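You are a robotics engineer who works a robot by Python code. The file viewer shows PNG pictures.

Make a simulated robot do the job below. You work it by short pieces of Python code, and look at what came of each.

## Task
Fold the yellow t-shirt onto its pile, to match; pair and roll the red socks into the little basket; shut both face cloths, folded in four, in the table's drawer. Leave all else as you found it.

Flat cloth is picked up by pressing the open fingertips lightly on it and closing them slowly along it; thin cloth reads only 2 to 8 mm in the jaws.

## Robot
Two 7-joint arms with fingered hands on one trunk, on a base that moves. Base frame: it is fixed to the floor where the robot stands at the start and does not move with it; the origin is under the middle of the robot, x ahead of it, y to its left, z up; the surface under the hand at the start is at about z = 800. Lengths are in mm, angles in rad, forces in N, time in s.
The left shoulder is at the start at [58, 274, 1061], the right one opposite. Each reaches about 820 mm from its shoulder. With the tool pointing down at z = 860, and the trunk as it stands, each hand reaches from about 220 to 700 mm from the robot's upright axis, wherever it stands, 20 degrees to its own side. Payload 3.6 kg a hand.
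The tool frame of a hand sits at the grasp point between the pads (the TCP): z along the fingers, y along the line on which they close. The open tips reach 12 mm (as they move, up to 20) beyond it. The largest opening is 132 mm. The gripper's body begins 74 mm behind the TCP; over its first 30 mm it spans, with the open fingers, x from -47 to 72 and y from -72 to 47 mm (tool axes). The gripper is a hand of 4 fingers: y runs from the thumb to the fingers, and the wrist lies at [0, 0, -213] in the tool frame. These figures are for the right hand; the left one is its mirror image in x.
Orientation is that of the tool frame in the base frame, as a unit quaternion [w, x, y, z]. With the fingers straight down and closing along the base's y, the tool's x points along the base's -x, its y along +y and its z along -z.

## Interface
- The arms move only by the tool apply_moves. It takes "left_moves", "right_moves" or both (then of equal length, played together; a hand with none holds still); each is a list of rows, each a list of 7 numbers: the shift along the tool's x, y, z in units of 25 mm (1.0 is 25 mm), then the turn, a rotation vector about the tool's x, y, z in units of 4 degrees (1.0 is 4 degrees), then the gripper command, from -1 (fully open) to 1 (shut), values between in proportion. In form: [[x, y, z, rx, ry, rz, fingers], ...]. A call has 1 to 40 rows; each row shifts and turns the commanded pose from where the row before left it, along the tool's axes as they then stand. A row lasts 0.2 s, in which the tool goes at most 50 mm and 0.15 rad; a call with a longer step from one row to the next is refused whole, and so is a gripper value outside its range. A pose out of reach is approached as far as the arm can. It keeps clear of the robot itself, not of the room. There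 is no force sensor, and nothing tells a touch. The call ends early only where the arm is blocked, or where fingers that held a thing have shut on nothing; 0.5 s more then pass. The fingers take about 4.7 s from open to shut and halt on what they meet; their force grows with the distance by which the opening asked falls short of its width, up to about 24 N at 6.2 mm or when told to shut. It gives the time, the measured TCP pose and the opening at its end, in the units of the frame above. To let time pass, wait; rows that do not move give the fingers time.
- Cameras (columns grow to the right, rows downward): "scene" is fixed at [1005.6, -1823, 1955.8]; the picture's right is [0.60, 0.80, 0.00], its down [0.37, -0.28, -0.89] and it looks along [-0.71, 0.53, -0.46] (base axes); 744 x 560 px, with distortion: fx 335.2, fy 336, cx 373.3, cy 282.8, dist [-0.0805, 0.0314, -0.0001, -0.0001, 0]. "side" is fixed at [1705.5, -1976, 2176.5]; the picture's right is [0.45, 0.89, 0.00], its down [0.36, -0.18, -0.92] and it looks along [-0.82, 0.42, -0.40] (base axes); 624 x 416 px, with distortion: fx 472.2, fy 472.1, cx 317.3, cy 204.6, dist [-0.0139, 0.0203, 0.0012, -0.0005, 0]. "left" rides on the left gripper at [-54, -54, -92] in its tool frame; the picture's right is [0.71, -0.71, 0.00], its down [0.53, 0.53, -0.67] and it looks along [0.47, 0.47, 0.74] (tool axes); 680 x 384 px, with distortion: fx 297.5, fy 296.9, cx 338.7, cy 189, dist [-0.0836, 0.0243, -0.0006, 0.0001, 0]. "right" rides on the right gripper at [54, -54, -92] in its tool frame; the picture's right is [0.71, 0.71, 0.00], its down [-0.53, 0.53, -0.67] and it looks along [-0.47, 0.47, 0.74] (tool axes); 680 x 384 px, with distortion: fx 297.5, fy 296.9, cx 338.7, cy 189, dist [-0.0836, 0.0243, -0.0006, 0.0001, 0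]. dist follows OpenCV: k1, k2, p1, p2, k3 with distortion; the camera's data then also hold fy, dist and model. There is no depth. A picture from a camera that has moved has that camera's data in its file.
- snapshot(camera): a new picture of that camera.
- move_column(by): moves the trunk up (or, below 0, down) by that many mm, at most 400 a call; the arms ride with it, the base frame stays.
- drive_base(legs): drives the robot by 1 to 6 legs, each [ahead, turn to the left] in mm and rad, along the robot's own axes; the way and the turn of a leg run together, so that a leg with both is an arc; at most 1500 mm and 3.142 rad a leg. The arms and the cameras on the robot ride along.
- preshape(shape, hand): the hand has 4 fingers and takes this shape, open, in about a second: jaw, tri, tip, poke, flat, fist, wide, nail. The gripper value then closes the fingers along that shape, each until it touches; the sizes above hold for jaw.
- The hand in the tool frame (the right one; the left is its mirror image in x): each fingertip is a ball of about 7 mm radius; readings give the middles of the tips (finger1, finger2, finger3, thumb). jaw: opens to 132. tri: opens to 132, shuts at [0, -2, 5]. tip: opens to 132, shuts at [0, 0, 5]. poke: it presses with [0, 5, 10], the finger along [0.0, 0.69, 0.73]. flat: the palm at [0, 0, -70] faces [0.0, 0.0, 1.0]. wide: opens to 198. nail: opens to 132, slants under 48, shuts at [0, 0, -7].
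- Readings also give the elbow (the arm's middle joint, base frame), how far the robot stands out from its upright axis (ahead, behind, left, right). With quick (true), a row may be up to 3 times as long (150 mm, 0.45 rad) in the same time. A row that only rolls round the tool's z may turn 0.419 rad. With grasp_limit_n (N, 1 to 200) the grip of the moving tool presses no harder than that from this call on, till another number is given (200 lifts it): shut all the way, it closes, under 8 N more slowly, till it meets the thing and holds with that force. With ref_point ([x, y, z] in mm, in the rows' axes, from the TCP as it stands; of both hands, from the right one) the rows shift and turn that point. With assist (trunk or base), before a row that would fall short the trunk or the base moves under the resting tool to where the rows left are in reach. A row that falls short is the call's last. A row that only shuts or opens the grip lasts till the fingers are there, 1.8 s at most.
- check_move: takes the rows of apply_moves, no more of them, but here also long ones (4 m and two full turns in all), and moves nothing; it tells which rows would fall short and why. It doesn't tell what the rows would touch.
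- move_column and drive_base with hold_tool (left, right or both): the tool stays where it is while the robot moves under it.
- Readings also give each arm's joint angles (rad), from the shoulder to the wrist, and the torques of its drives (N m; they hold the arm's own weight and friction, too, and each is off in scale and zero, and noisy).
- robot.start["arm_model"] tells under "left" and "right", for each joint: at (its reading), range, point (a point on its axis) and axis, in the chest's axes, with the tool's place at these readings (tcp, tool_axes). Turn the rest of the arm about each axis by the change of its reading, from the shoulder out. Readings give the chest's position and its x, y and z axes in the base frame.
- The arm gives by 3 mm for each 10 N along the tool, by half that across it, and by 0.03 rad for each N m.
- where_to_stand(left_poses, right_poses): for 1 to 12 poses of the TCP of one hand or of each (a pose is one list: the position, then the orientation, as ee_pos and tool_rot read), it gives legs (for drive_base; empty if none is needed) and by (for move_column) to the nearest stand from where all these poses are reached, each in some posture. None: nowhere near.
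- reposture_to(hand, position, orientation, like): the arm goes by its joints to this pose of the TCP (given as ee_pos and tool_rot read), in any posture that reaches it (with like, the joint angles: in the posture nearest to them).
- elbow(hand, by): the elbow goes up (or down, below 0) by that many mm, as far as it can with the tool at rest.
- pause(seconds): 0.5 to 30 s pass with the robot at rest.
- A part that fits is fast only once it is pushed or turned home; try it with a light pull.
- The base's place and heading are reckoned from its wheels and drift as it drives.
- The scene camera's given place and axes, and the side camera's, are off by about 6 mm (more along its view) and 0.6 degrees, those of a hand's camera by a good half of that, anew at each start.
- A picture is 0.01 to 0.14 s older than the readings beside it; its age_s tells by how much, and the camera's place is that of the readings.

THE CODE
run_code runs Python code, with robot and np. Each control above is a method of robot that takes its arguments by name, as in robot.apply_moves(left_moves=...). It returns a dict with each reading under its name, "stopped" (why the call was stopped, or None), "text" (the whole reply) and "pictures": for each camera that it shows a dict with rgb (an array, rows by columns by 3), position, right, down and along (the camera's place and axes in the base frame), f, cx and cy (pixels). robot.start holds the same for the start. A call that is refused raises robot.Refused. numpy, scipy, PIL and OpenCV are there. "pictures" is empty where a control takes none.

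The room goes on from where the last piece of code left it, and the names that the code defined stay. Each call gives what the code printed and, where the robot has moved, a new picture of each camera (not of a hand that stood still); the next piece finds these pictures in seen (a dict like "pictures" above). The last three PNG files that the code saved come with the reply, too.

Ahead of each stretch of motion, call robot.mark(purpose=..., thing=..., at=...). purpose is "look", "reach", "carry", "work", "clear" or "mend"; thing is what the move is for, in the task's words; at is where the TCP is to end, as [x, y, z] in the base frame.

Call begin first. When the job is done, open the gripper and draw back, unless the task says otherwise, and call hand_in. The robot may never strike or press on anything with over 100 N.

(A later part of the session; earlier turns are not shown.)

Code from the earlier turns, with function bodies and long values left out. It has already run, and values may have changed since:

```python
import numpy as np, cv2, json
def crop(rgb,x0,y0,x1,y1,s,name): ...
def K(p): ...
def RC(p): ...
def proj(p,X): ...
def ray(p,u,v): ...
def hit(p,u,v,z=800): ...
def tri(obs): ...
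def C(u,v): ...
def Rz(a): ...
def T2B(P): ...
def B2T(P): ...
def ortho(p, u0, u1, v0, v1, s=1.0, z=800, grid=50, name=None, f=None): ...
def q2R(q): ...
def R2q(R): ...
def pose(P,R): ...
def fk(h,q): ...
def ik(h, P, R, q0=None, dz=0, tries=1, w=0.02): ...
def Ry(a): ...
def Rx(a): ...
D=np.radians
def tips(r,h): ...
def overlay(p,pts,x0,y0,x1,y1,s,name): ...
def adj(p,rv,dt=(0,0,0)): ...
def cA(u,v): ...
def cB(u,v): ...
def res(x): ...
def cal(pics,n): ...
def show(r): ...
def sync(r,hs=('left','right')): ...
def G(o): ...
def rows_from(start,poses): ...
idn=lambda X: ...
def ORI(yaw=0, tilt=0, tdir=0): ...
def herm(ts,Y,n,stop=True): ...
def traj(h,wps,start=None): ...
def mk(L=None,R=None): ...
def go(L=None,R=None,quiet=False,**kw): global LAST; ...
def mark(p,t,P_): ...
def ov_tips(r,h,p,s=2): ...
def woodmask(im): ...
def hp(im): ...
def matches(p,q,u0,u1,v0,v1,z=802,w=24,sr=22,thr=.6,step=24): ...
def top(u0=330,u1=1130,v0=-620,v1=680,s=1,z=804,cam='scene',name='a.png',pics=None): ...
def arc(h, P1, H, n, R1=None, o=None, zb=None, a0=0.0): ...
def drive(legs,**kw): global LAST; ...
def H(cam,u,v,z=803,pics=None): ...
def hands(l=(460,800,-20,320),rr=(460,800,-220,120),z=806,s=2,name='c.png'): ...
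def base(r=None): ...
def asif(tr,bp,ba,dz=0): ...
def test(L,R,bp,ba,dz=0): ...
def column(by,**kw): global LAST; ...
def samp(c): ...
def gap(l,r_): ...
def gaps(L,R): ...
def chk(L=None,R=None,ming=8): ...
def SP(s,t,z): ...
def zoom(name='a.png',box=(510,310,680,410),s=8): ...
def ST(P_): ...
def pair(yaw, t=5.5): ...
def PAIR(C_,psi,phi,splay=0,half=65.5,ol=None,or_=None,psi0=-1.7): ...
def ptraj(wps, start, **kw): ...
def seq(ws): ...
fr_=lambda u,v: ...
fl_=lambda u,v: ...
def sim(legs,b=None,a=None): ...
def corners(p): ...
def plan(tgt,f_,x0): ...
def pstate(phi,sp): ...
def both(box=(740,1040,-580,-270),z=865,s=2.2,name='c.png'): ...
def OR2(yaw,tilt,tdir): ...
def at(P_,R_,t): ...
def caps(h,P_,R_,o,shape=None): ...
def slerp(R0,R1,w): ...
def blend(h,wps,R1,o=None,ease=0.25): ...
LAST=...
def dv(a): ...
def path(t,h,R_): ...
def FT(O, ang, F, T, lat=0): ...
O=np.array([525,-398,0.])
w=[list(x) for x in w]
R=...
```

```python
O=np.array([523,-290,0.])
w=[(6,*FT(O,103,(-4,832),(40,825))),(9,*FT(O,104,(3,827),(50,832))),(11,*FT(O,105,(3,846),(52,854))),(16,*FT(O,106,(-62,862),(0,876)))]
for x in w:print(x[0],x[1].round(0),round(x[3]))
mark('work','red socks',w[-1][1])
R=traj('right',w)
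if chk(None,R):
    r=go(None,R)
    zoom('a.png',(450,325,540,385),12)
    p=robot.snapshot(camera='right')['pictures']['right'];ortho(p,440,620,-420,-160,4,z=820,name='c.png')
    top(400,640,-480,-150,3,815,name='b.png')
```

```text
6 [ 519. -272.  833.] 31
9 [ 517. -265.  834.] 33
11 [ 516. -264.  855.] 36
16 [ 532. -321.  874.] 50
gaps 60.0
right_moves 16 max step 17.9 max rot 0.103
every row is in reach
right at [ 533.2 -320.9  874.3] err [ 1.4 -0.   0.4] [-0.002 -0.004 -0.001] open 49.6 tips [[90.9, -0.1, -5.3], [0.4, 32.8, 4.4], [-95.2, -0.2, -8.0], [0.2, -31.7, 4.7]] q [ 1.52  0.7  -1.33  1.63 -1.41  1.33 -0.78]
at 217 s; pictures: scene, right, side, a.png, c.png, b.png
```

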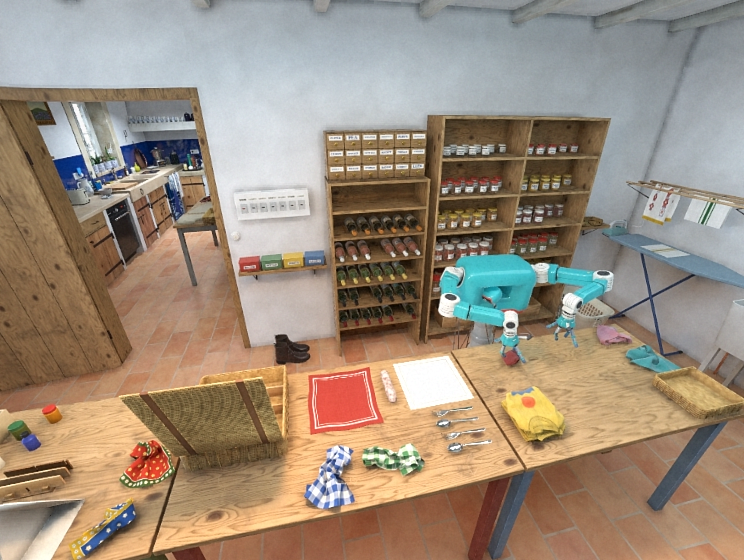

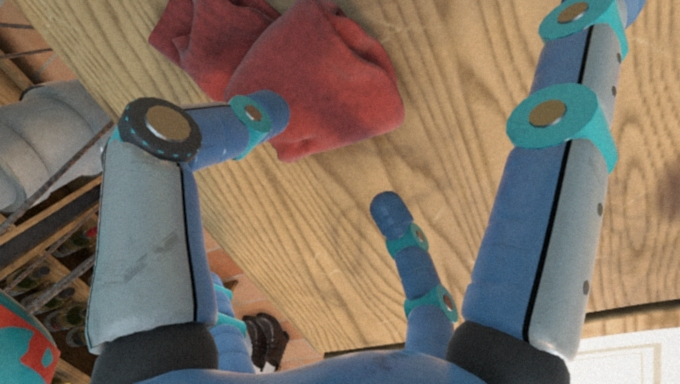

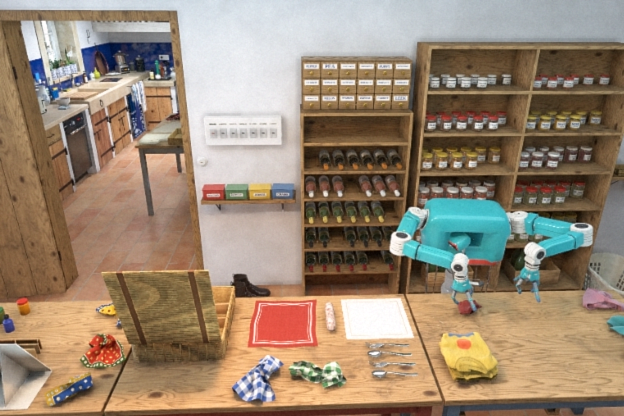

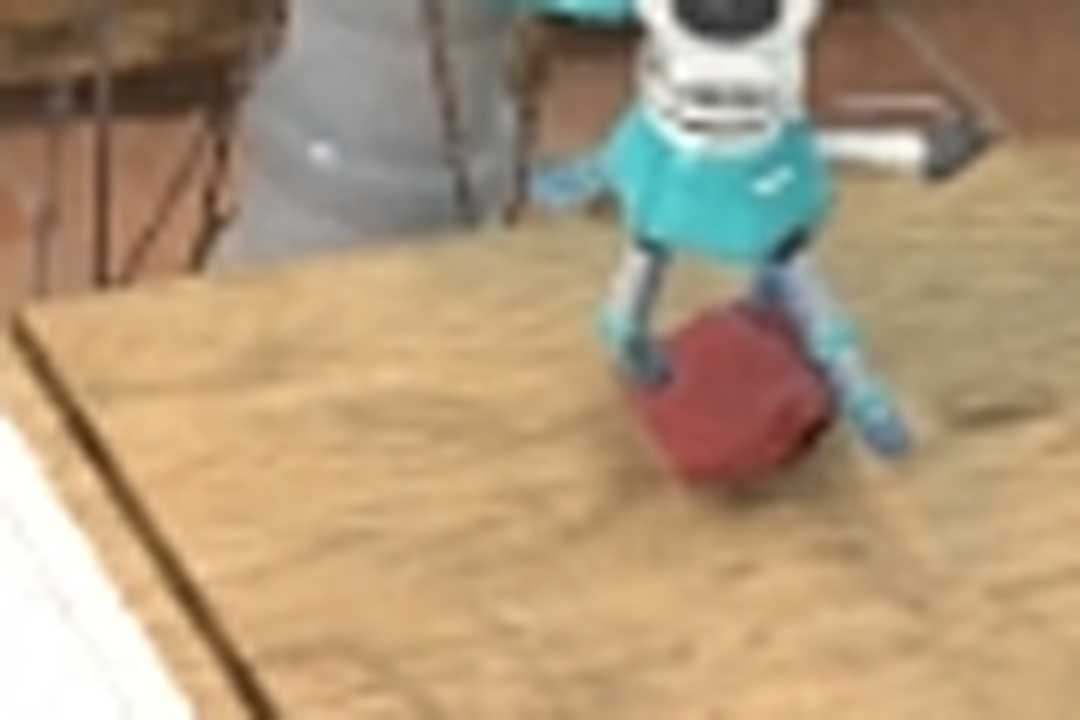

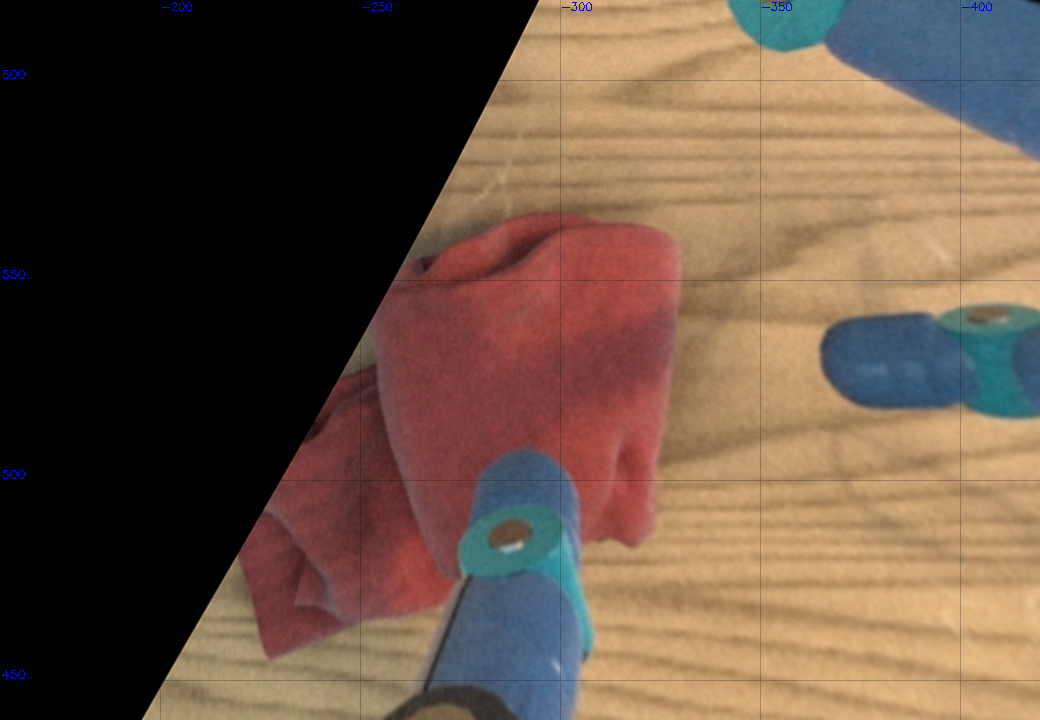

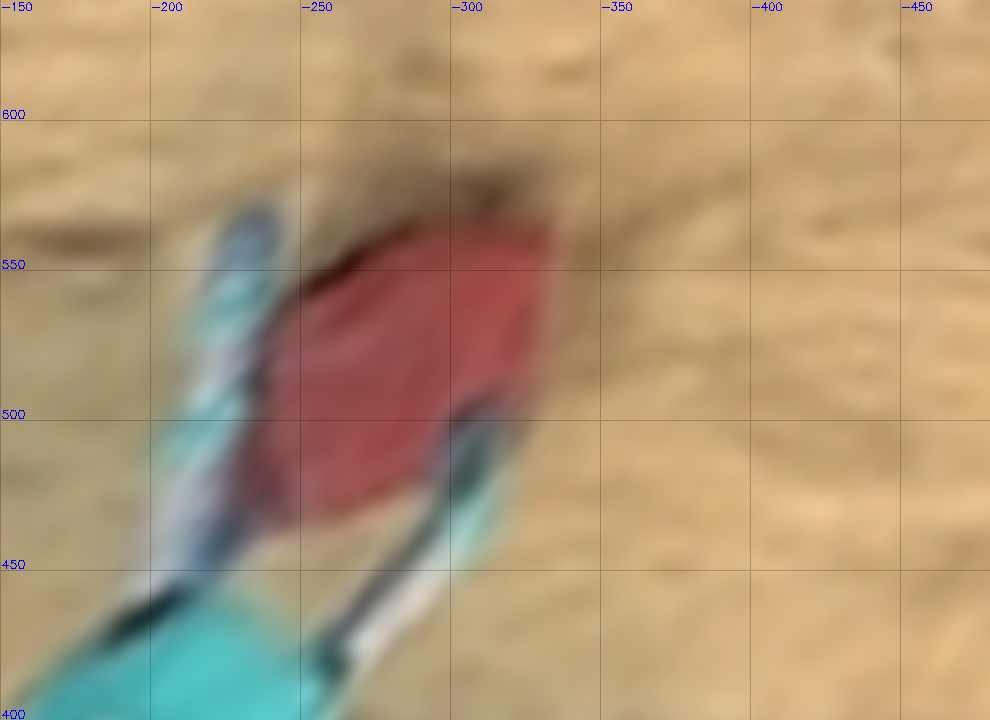

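```python
O=np.array([522,-327,0.])
w=[(4,*FT(O,98,(-22,826),(34,852))),(7,*FT(O,95,(-16,806.5),(39,824))),(17,*FT(O,97,(21,808),(34,814)))]
w=[list(x) for x in w];w[-1][3]=0;w.append([18,None,None,0])
for x in w[:-1]:print(x[0],x[1].round(0),round(x[3]))
mark('reach','red socks',w[-2][1])
R=traj('right',w)
if chk(None,R):
    r=go(None,R)
    zoom('a.png',(450,325,540,385),12)
    top(400,640,-480,-150,3,815,name='b.png')
```

```text
4 [ 521. -323.  844.] 48
7 [ 521. -317.  820.] 44
17 [ 519. -302.  816.] 0
gaps 173.0
right_moves 18 max step 10.6 max rot 0.087
every row is in reach
right at [ 520.8 -302.4  818. ] err [ 1.9 -0.7  2.5] [ 0.001 -0.004  0.002] open 15.1 tips [[76.3, -0.6, 4.2], [0.1, 5.1, -0.4], [-79.7, 0.1, 3.1], [0.2, -10.6, 2.7]] q [ 1.34  0.72 -1.33  1.67 -1.44  1.09 -0.7 ]
at 221 s; pictures: scene, right, side, a.png, b.png
```

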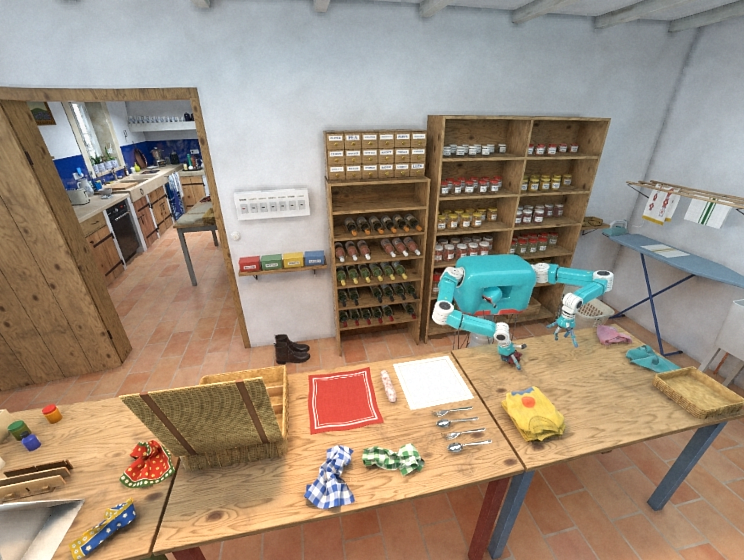

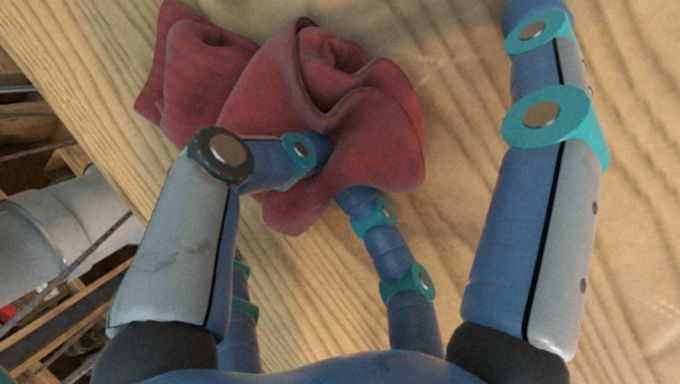

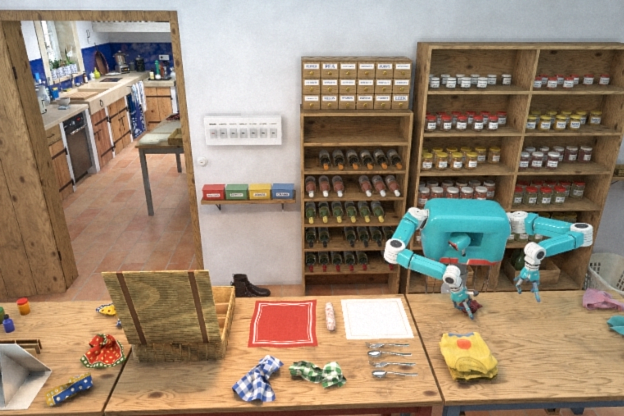

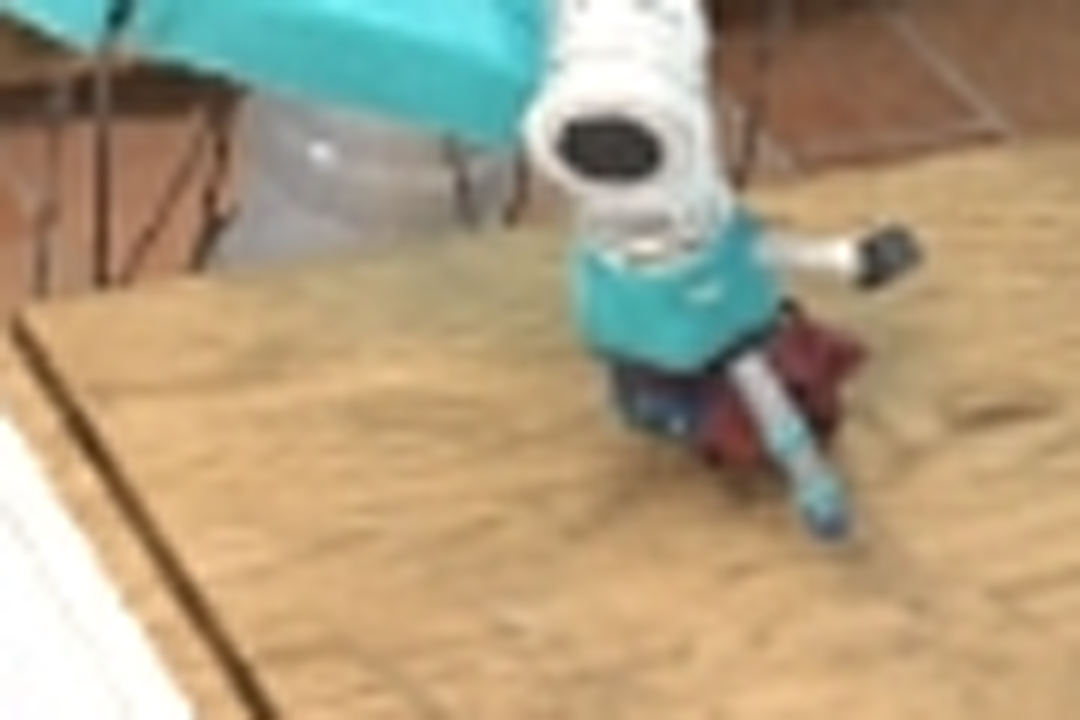

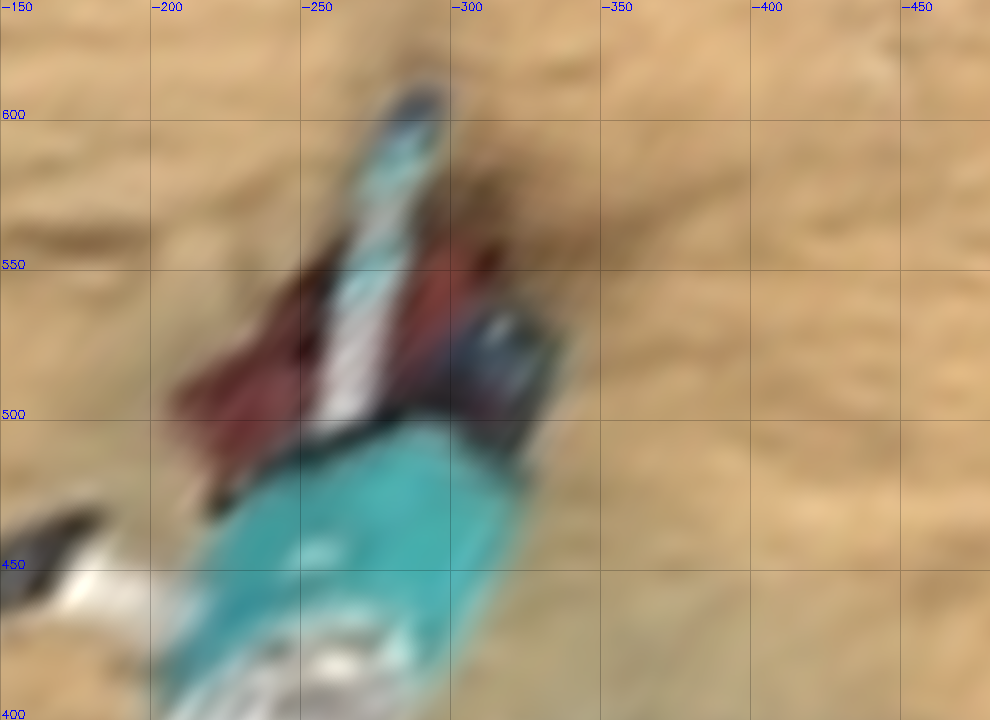

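```python
mark('work','red socks',[494,-222,836])
R=traj('right',[(4,[517,-287,846],ORI(191,4,281)),(8,[507,-256,858],ORI(197,19,287)),(13,[494,-223,836],ORI(201,33,291))])
L=traj('left',[(10,[535,40,920])])
if chk(L,R):
    r=go(L,R)
    zoom('a.png',(470,325,560,385),12)
```

```text
gaps 80.0
left_moves 13 max step 8.9 max rot 0.0
right_moves 13 max step 11.3 max rot 0.169
every row is in reach
Traceback (most recent call last):
  File "code104", line 6, in <module>
    r=go(L,R)
  File "code12", line 36, in go
    r=robot.apply_moves(**mk(L,R),**kw);LAST=r;LOG.append(r)
Refused: row 3 steps farther than a row can; nothing moved
at 221 s; pictures: scene, side
```

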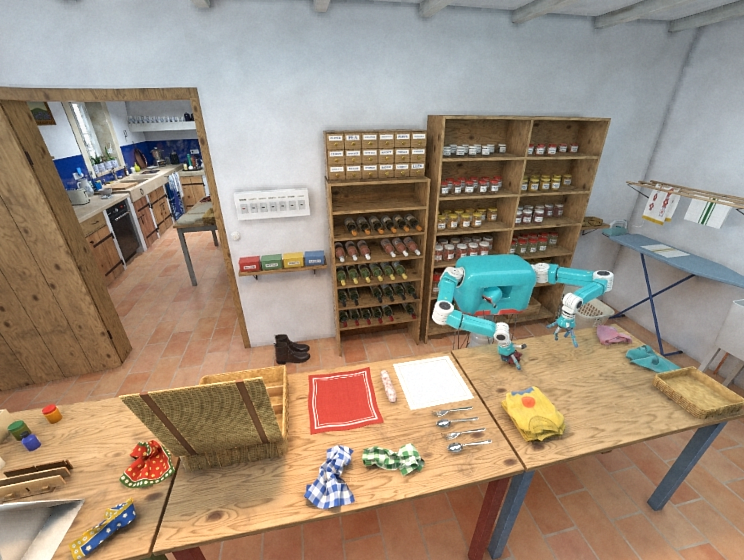

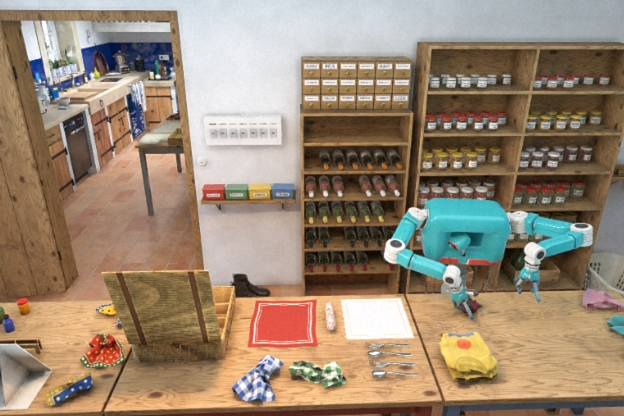

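```python
R=traj('right',[(5,[517,-287,846],ORI(191,4,281)),(9,[507,-256,858],ORI(197,19,287)),(14,[494,-223,836],ORI(201,33,291))])
L=traj('left',[(10,[535,40,920])])
if chk(L,R):
    r=go(L,R)
    zoom('a.png',(470,325,560,385),12)
```

```text
gaps 80.0
left_moves 14 max step 8.9 max rot 0.0
right_moves 14 max step 10.9 max rot 0.132
every row is in reach
left at [535.9  39.8 919.7] err [ 0.9 -0.2 -0.3] [ 0.001  0.002 -0.004] open 51.8 tips [[-89.6, 0.1, -4.8], [0.5, 32.4, 5.1], [90.0, -0.1, -3.7], [0.6, -31.9, 5.2]] q [ 1.49  1.34 -1.33  2.06 -1.42  1.46 -0.23]
right at [ 495.3 -222.8  836.6] err [1.3 0.2 0.6] [ 0.001  0.002 -0.002] open 14.3 tips [[76.3, -0.6, 4.2], [1.0, 5.9, 1.4], [-79.7, 0.1, 3.1], [0.0, -9.9, 2.9]] q [ 1.77  0.   -1.62  1.32 -1.67  1.74 -0.42]
at 225 s; pictures: scene, right, left, side, a.png
```

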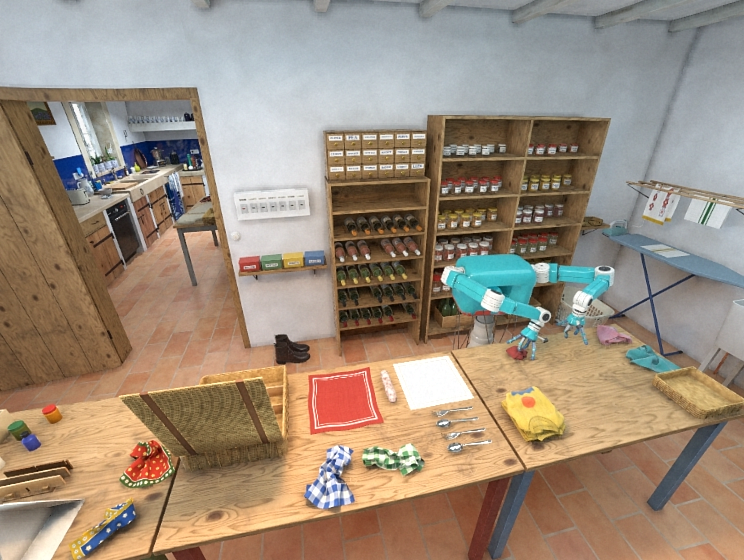

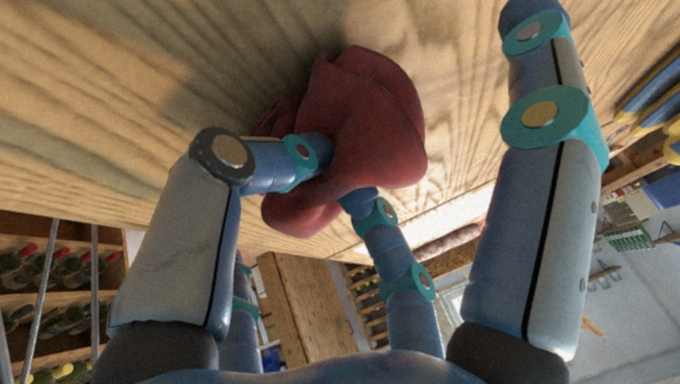

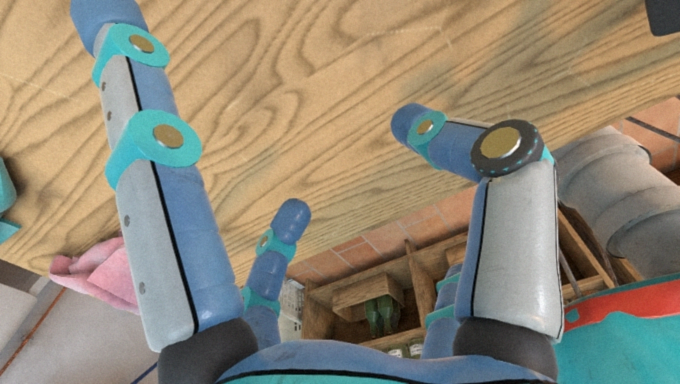

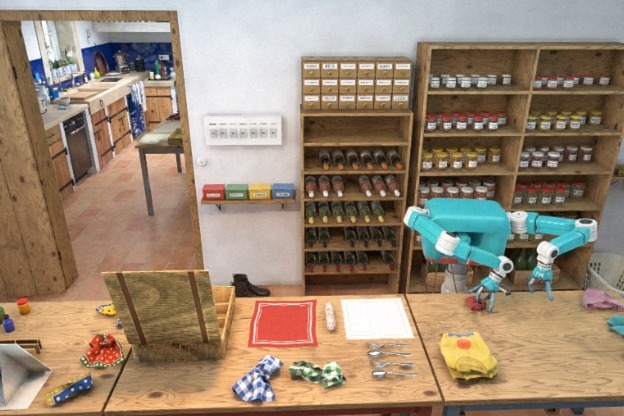

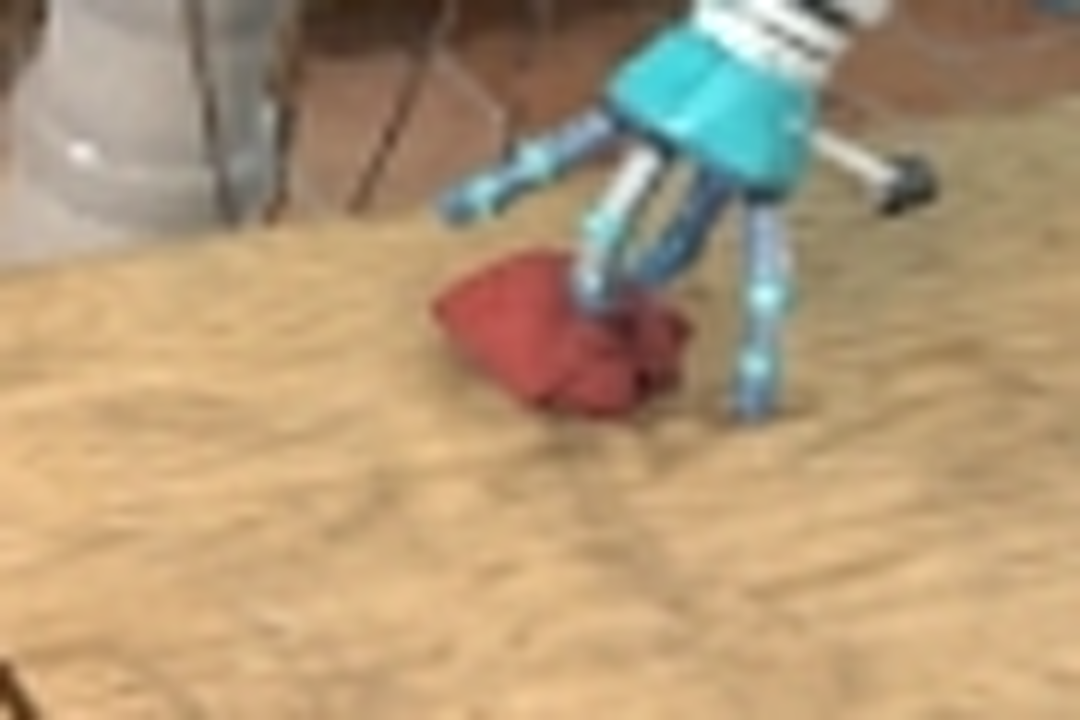

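```python
O=np.array([494,-223,0.])
w=[(6,*FT(O,111,(-4,834),(40,825))),(9,*FT(O,111,(1,829),(50,836))),(12,*FT(O,111,(0,858),(50,866))),(22,[540,-440,915],ORI(180),40)]
mark('clear','red socks',w[-1][1])
R=traj('right',w)
L=traj('left',[(12,None,None,52),(24,[492,-200,905],ORI(21),100)])
if chk(L,R):
    r=go(L,R)
    zoom('a.png',(470,325,560,385),12)
    p=robot.snapshot(camera='left')['pictures']['left'];ortho(p,400,600,-340,-120,4,z=820,name='c.png')
    top(400,640,-400,-100,3,815,name='b.png')
```

```text
gaps 81.0
left_moves 24 max step 30.3 max rot 0.024
right_moves 24 max step 36.8 max rot 0.145
every row is in reach
left at [ 492.6 -199.9  905.2] err [0.6 0.1 0.2] [ 0.     0.004 -0.003] open 99.4 tips [[-89.6, 0.1, -4.8], [0.1, 55.6, 4.4], [90.0, -0.1, -3.7], [-0.3, -56.9, 4.3]] q [ 1.67  0.62 -1.37  1.82 -1.46  1.47  0.45]
right at [ 541.3 -440.2  915.3] err [ 1.3 -0.2  0.3] [ 0.004  0.003 -0.002] open 37.8 tips [[96.1, -0.3, -9.7], [0.0, 26.3, 5.7], [-91.7, -0.3, -6.0], [-0.4, -24.9, 5.1]] q [ 1.53  0.91 -1.27  1.7  -1.48  1.55 -0.6 ]
at 230 s; pictures: scene, right, left, side, a.png, c.png, b.png
```

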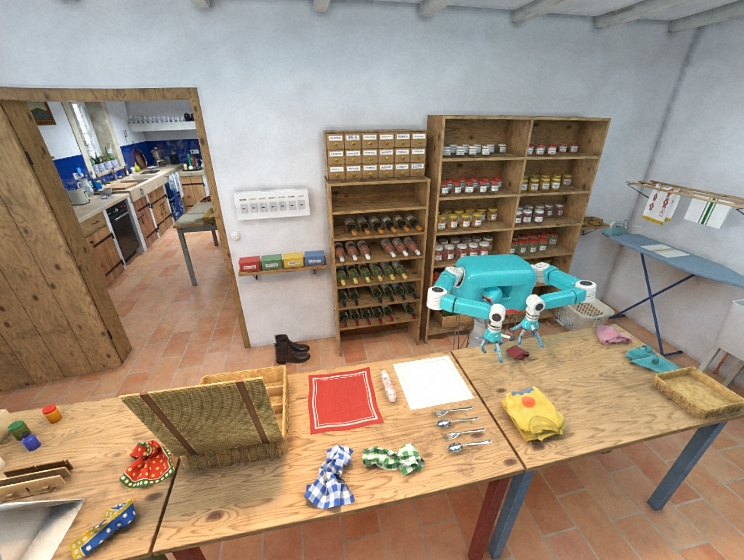

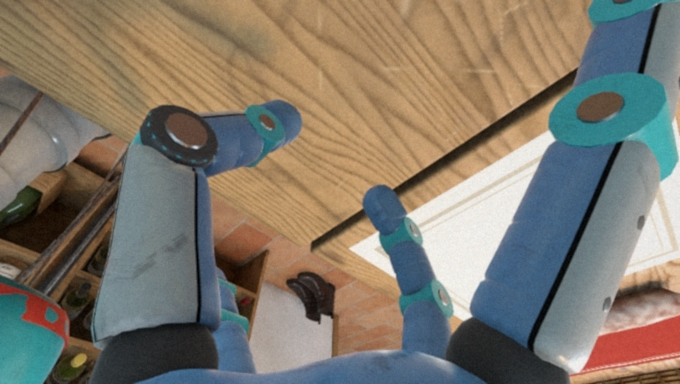

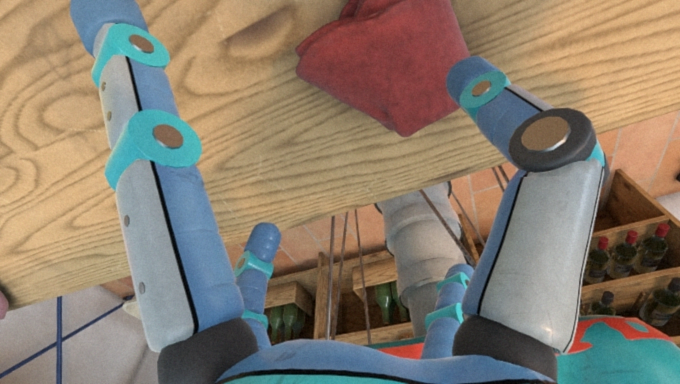

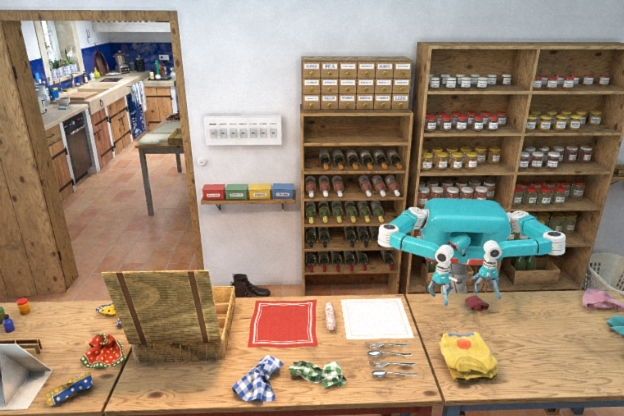

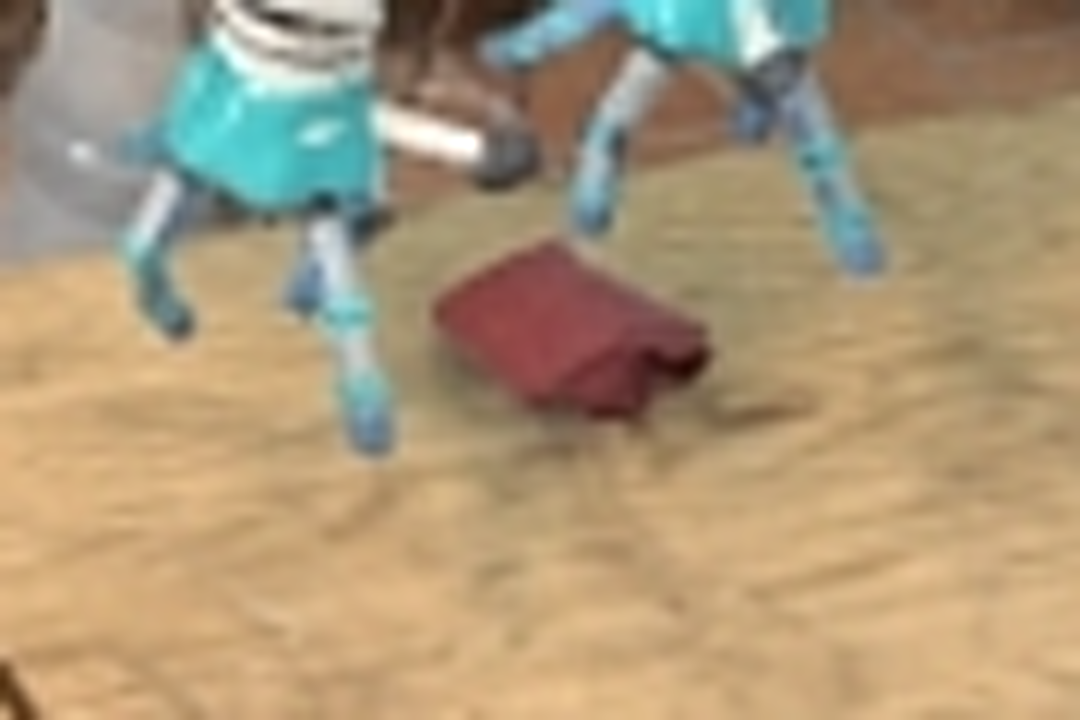

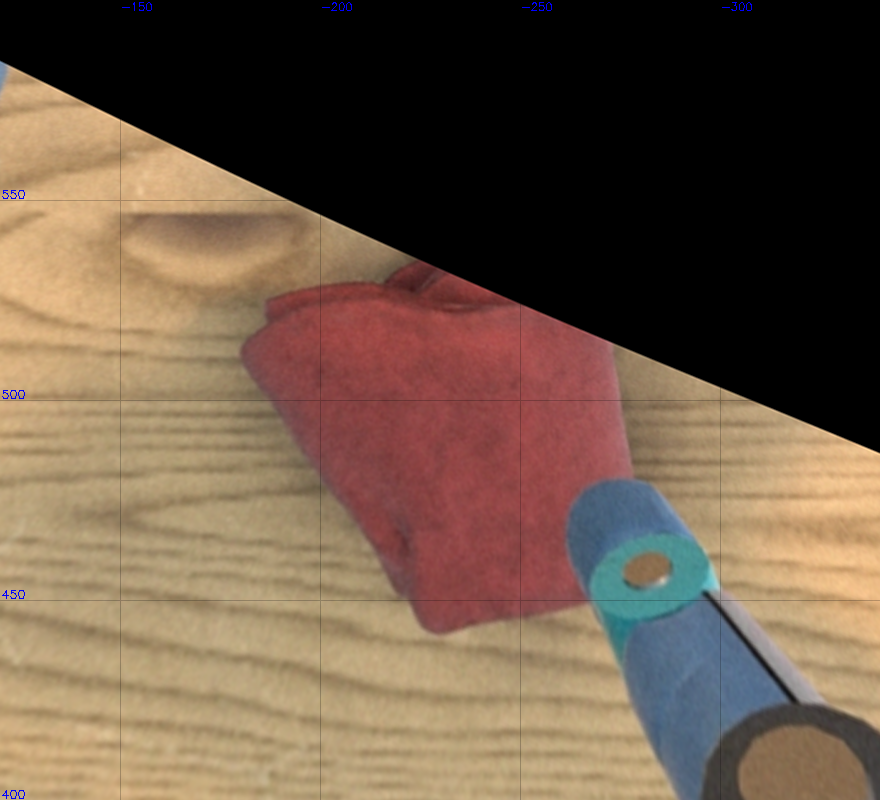

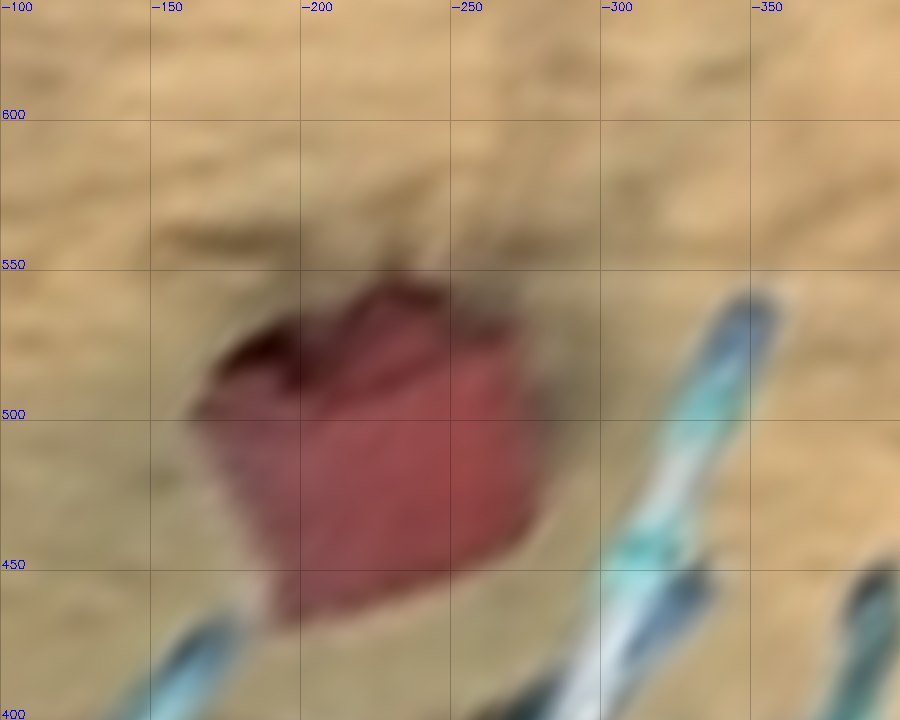

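```python
gs=np.array([489,-238,813.]);Rs=ORI(19)
mark('reach','red socks',gs)
L=traj('left',[(4,gs+[0,2,50],Rs,100),(8,gs,Rs,96),(24,gs,Rs,10),(25,None,None,10)])
if chk(L,None):
    r=go(L,None,grasp_limit_n=12)
    mark('carry','red socks',[900,430,835])
    L=traj('left',[(6,gs+[6,14,70])])
    r=go(L,None)
    zoom('a.png',(470,315,560,375),12)
    crop(seen['side']['rgb'],430,260,530,330,10,'b.png')
```

```text
gaps 87.0
left_moves 25 max step 18.5 max rot 0.012
every row is in reach
left at [ 489.2 -238.4  813.8] err [ 0.2 -0.4  0.8] [0.001 0.003 0.004] open 20.2 tips [[-75.0, -0.2, 3.6], [-0.3, 8.6, 1.1], [76.2, 0.2, 4.1], [0.3, -11.4, 2.8]] q [ 1.56  0.44 -1.48  1.67 -1.62  1.36  0.44]
left at [ 495.6 -223.8  883.3] err [0.6 0.2 0.3] [-0.001  0.002  0.004] open 15.1 tips [[-75.0, -0.2, 3.6], [0.0, 8.3, 3.5], [76.2, 0.2, 4.1], [-0.7, -12.0, 4.3]] q [ 1.66  0.54 -1.41  1.73 -1.49  1.44  0.42]
at 239 s; pictures: scene, left, side, a.png, b.png
```

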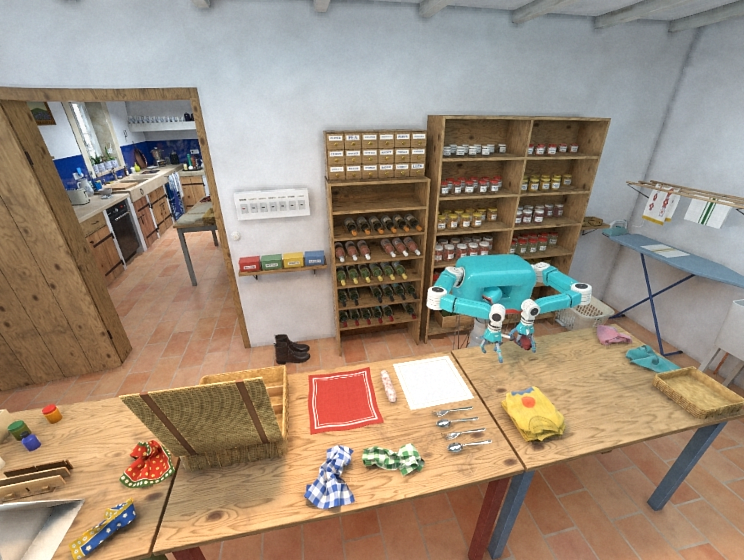

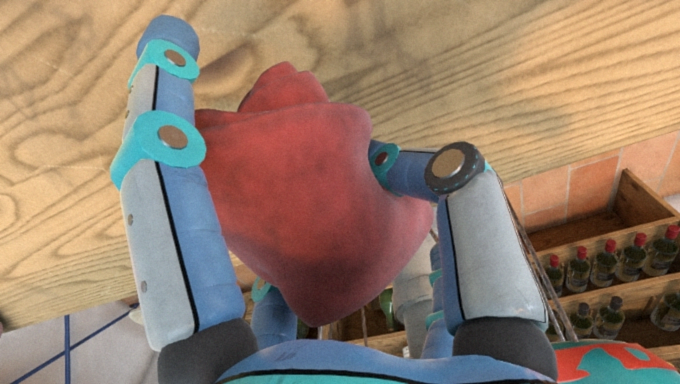

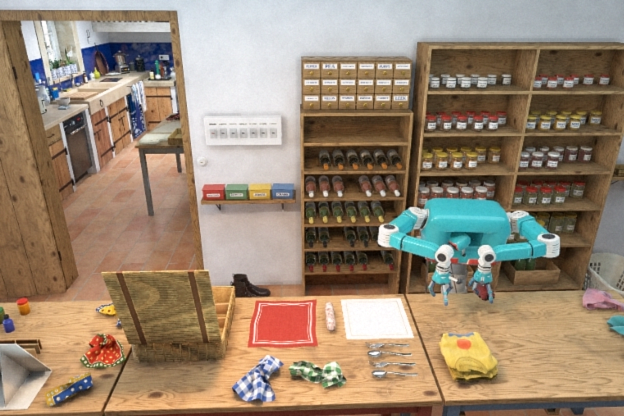

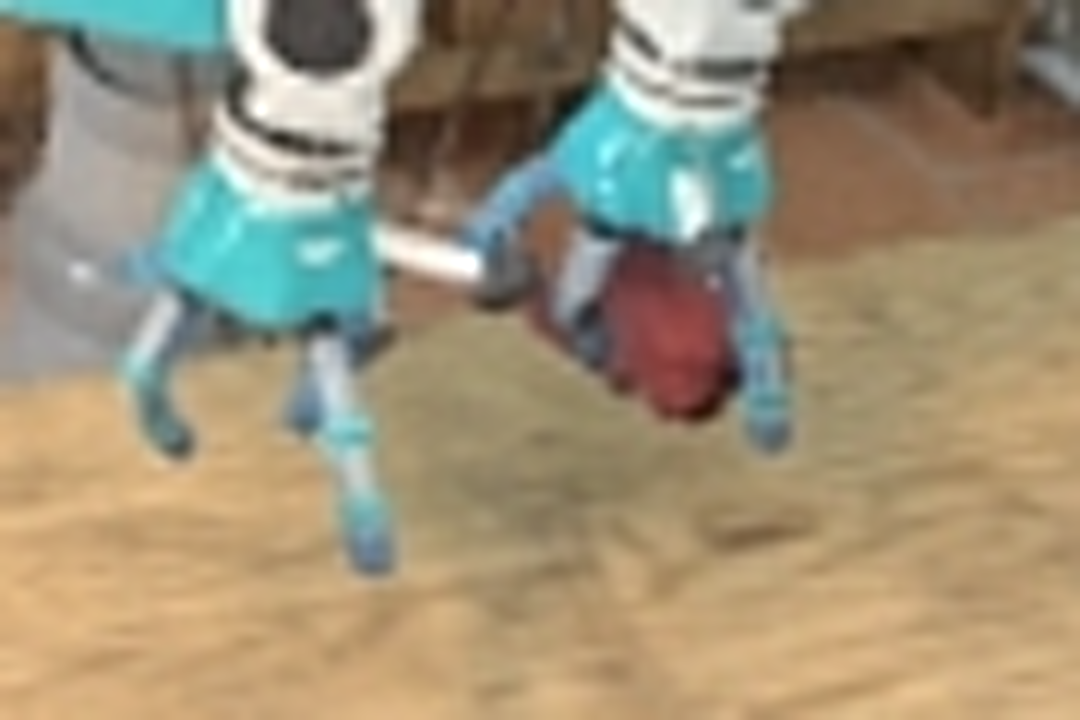

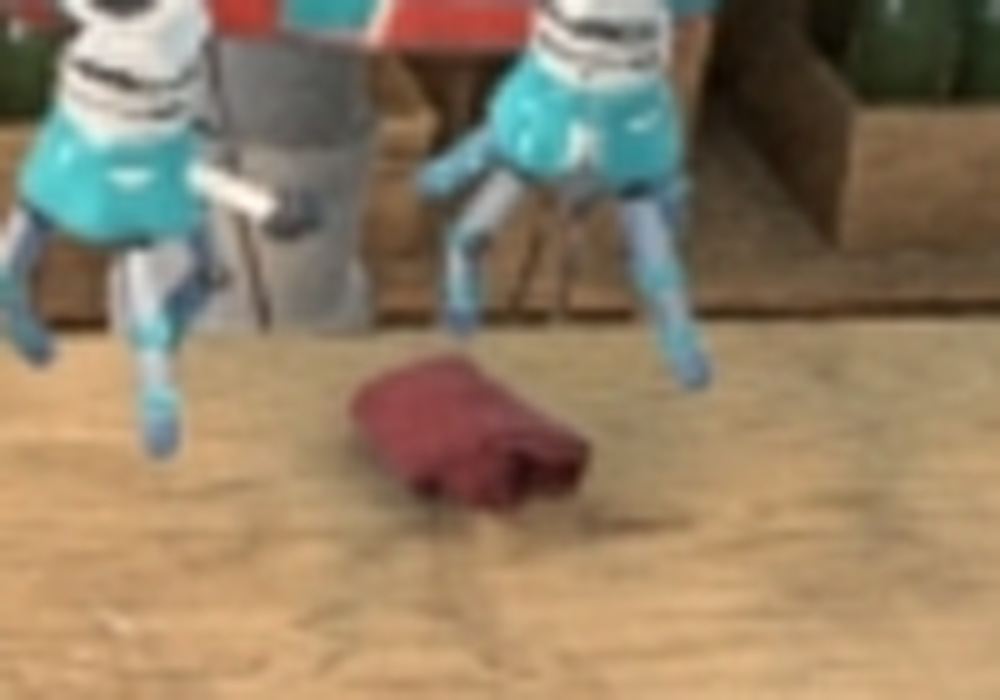

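```python
s=robot.snapshot(camera='scene')['pictures']['scene']['rgb']
crop(s,580,305,744,435,8,'a.png')
top(330,1120,200,640,1.6,803,name='b.png')
print(LAST['stands out'],LAST['chest position'],LAST['trunk travel left (down, up)'])
```

```text
[590.0, 260.0, 370.0, 500.0] [14.0, -219.7, 1087.3] [-364.0, 312.0]
at 241 s; pictures: a.png, b.png
```

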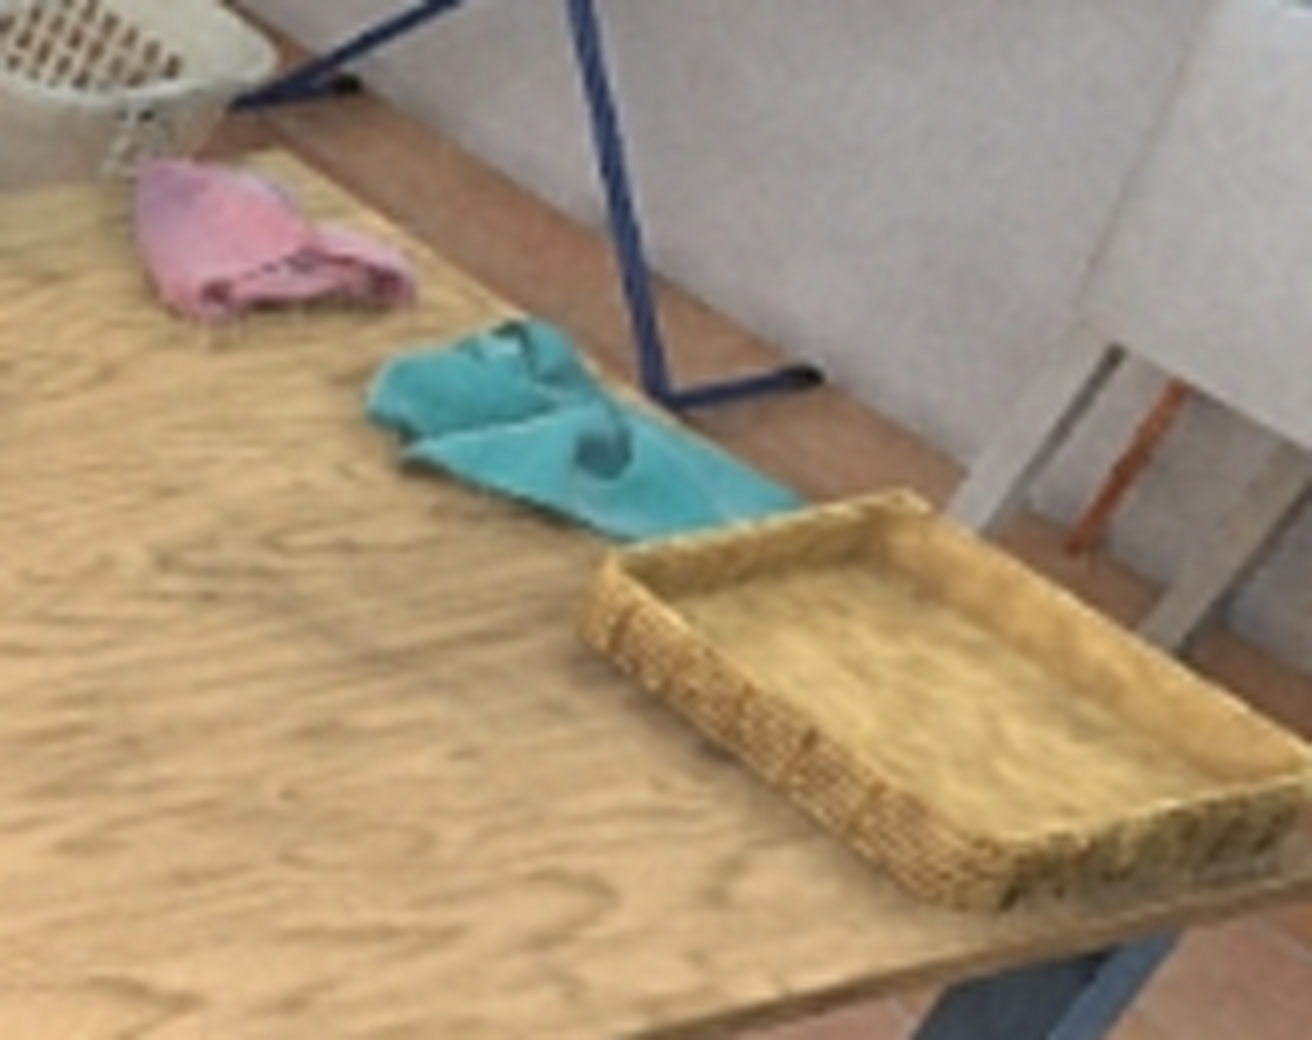

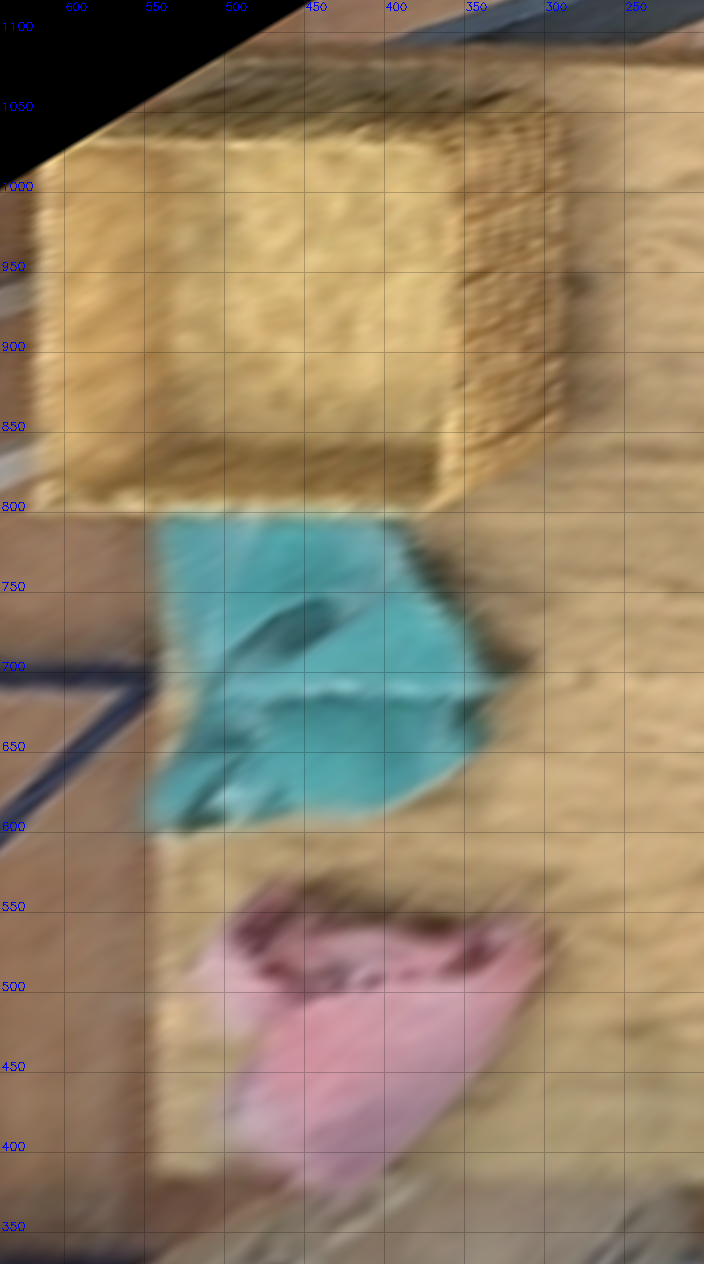

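```python
tgt=np.array([192,-15,-8.])
f_=lambda x:[[x[0],0],[50,D(34)],[x[1],0],[60,x[2]]]
legs=plan(tgt,f_,np.array([-250,260,-D(34)]));print(np.round(legs,3))
S=sim(legs)
for p in S[9::10]: print(p.round(0),corners(p).round(0).tolist())
# reach tests from there
def one(p,R_,o=30): return [(np.array(p,float),R_,o)]
for nm,p,R_ in [('basket',[922,411,826],ORI(105,24,15)),('basket2',[940,411,826],ORI(105,28,15)),('pink',[440,430,812],ORI(0)),('pink2',[540,310,812],ORI(0)),('teal',[780,520,812],ORI(0)),('teal2',[610,540,812],ORI(0))]:
    print(nm,test(one(p,R_),None,tgt[:2],tgt[2]))
```

```text
[[-264.04     0.   ]
 [  50.       0.593]
 [ 288.042    0.   ]
 [  60.      -0.594]]
[ -43. -177.   -8.] [[234.0, 2.0], [175.0, -424.0], [-266.0, 71.0], [-325.0, -355.0], [81.0, -194.0], [82.0, -3.0], [30.0, -379.0]]
[-174. -159.   -8.] [[103.0, 20.0], [44.0, -406.0], [-397.0, 90.0], [-456.0, -336.0], [-50.0, -176.0], [-49.0, 16.0], [-101.0, -361.0]]
[-149. -175.    9.] [[64.0, 77.0], [132.0, -348.0], [-434.0, -2.0], [-367.0, -427.0], [-25.0, -155.0], [-80.0, 29.0], [-20.0, -347.0]]
[-120. -183.   26.] [[10.0, 120.0], [199.0, -266.0], [-444.0, -101.0], [-255.0, -488.0], [-8.0, -128.0], [-114.0, 32.0], [53.0, -309.0]]
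[   9. -119.   26.] [[139.0, 184.0], [328.0, -203.0], [-314.0, -38.0], [-125.0, -425.0], [122.0, -64.0], [16.0, 95.0], [183.0, -246.0]]
[139. -56.  26.] [[269.0, 247.0], [458.0, -139.0], [-185.0, 25.0], [4.0, -361.0], [251.0, -1.0], [145.0, 159.0], [312.0, -183.0]]
[162. -32.   9.] [[375.0, 220.0], [443.0, -205.0], [-123.0, 141.0], [-56.0, -284.0], [286.0, -12.0], [231.0, 172.0], [291.0, -204.0]]
[192. -15.  -8.] [[469.0, 163.0], [410.0, -263.0], [-31.0, 233.0], [-90.0, -192.0], [316.0, -32.0], [317.0, 159.0], [265.0, -217.0]]
basket every row is in reach
basket2 every row is in reach
pink left hand would fall short: row 1 (row 1: joint 4, 6 at its end (1 is at the shoulder); short by 219.0 mm and 0.14 rad; another posture of the arm reaches the last pose; with assist the robot looks for a place from which the rows 
pink2 every row is in reach
teal every row is in reach
teal2 every row is in reach
at 241 s; pictures: scene, side
```

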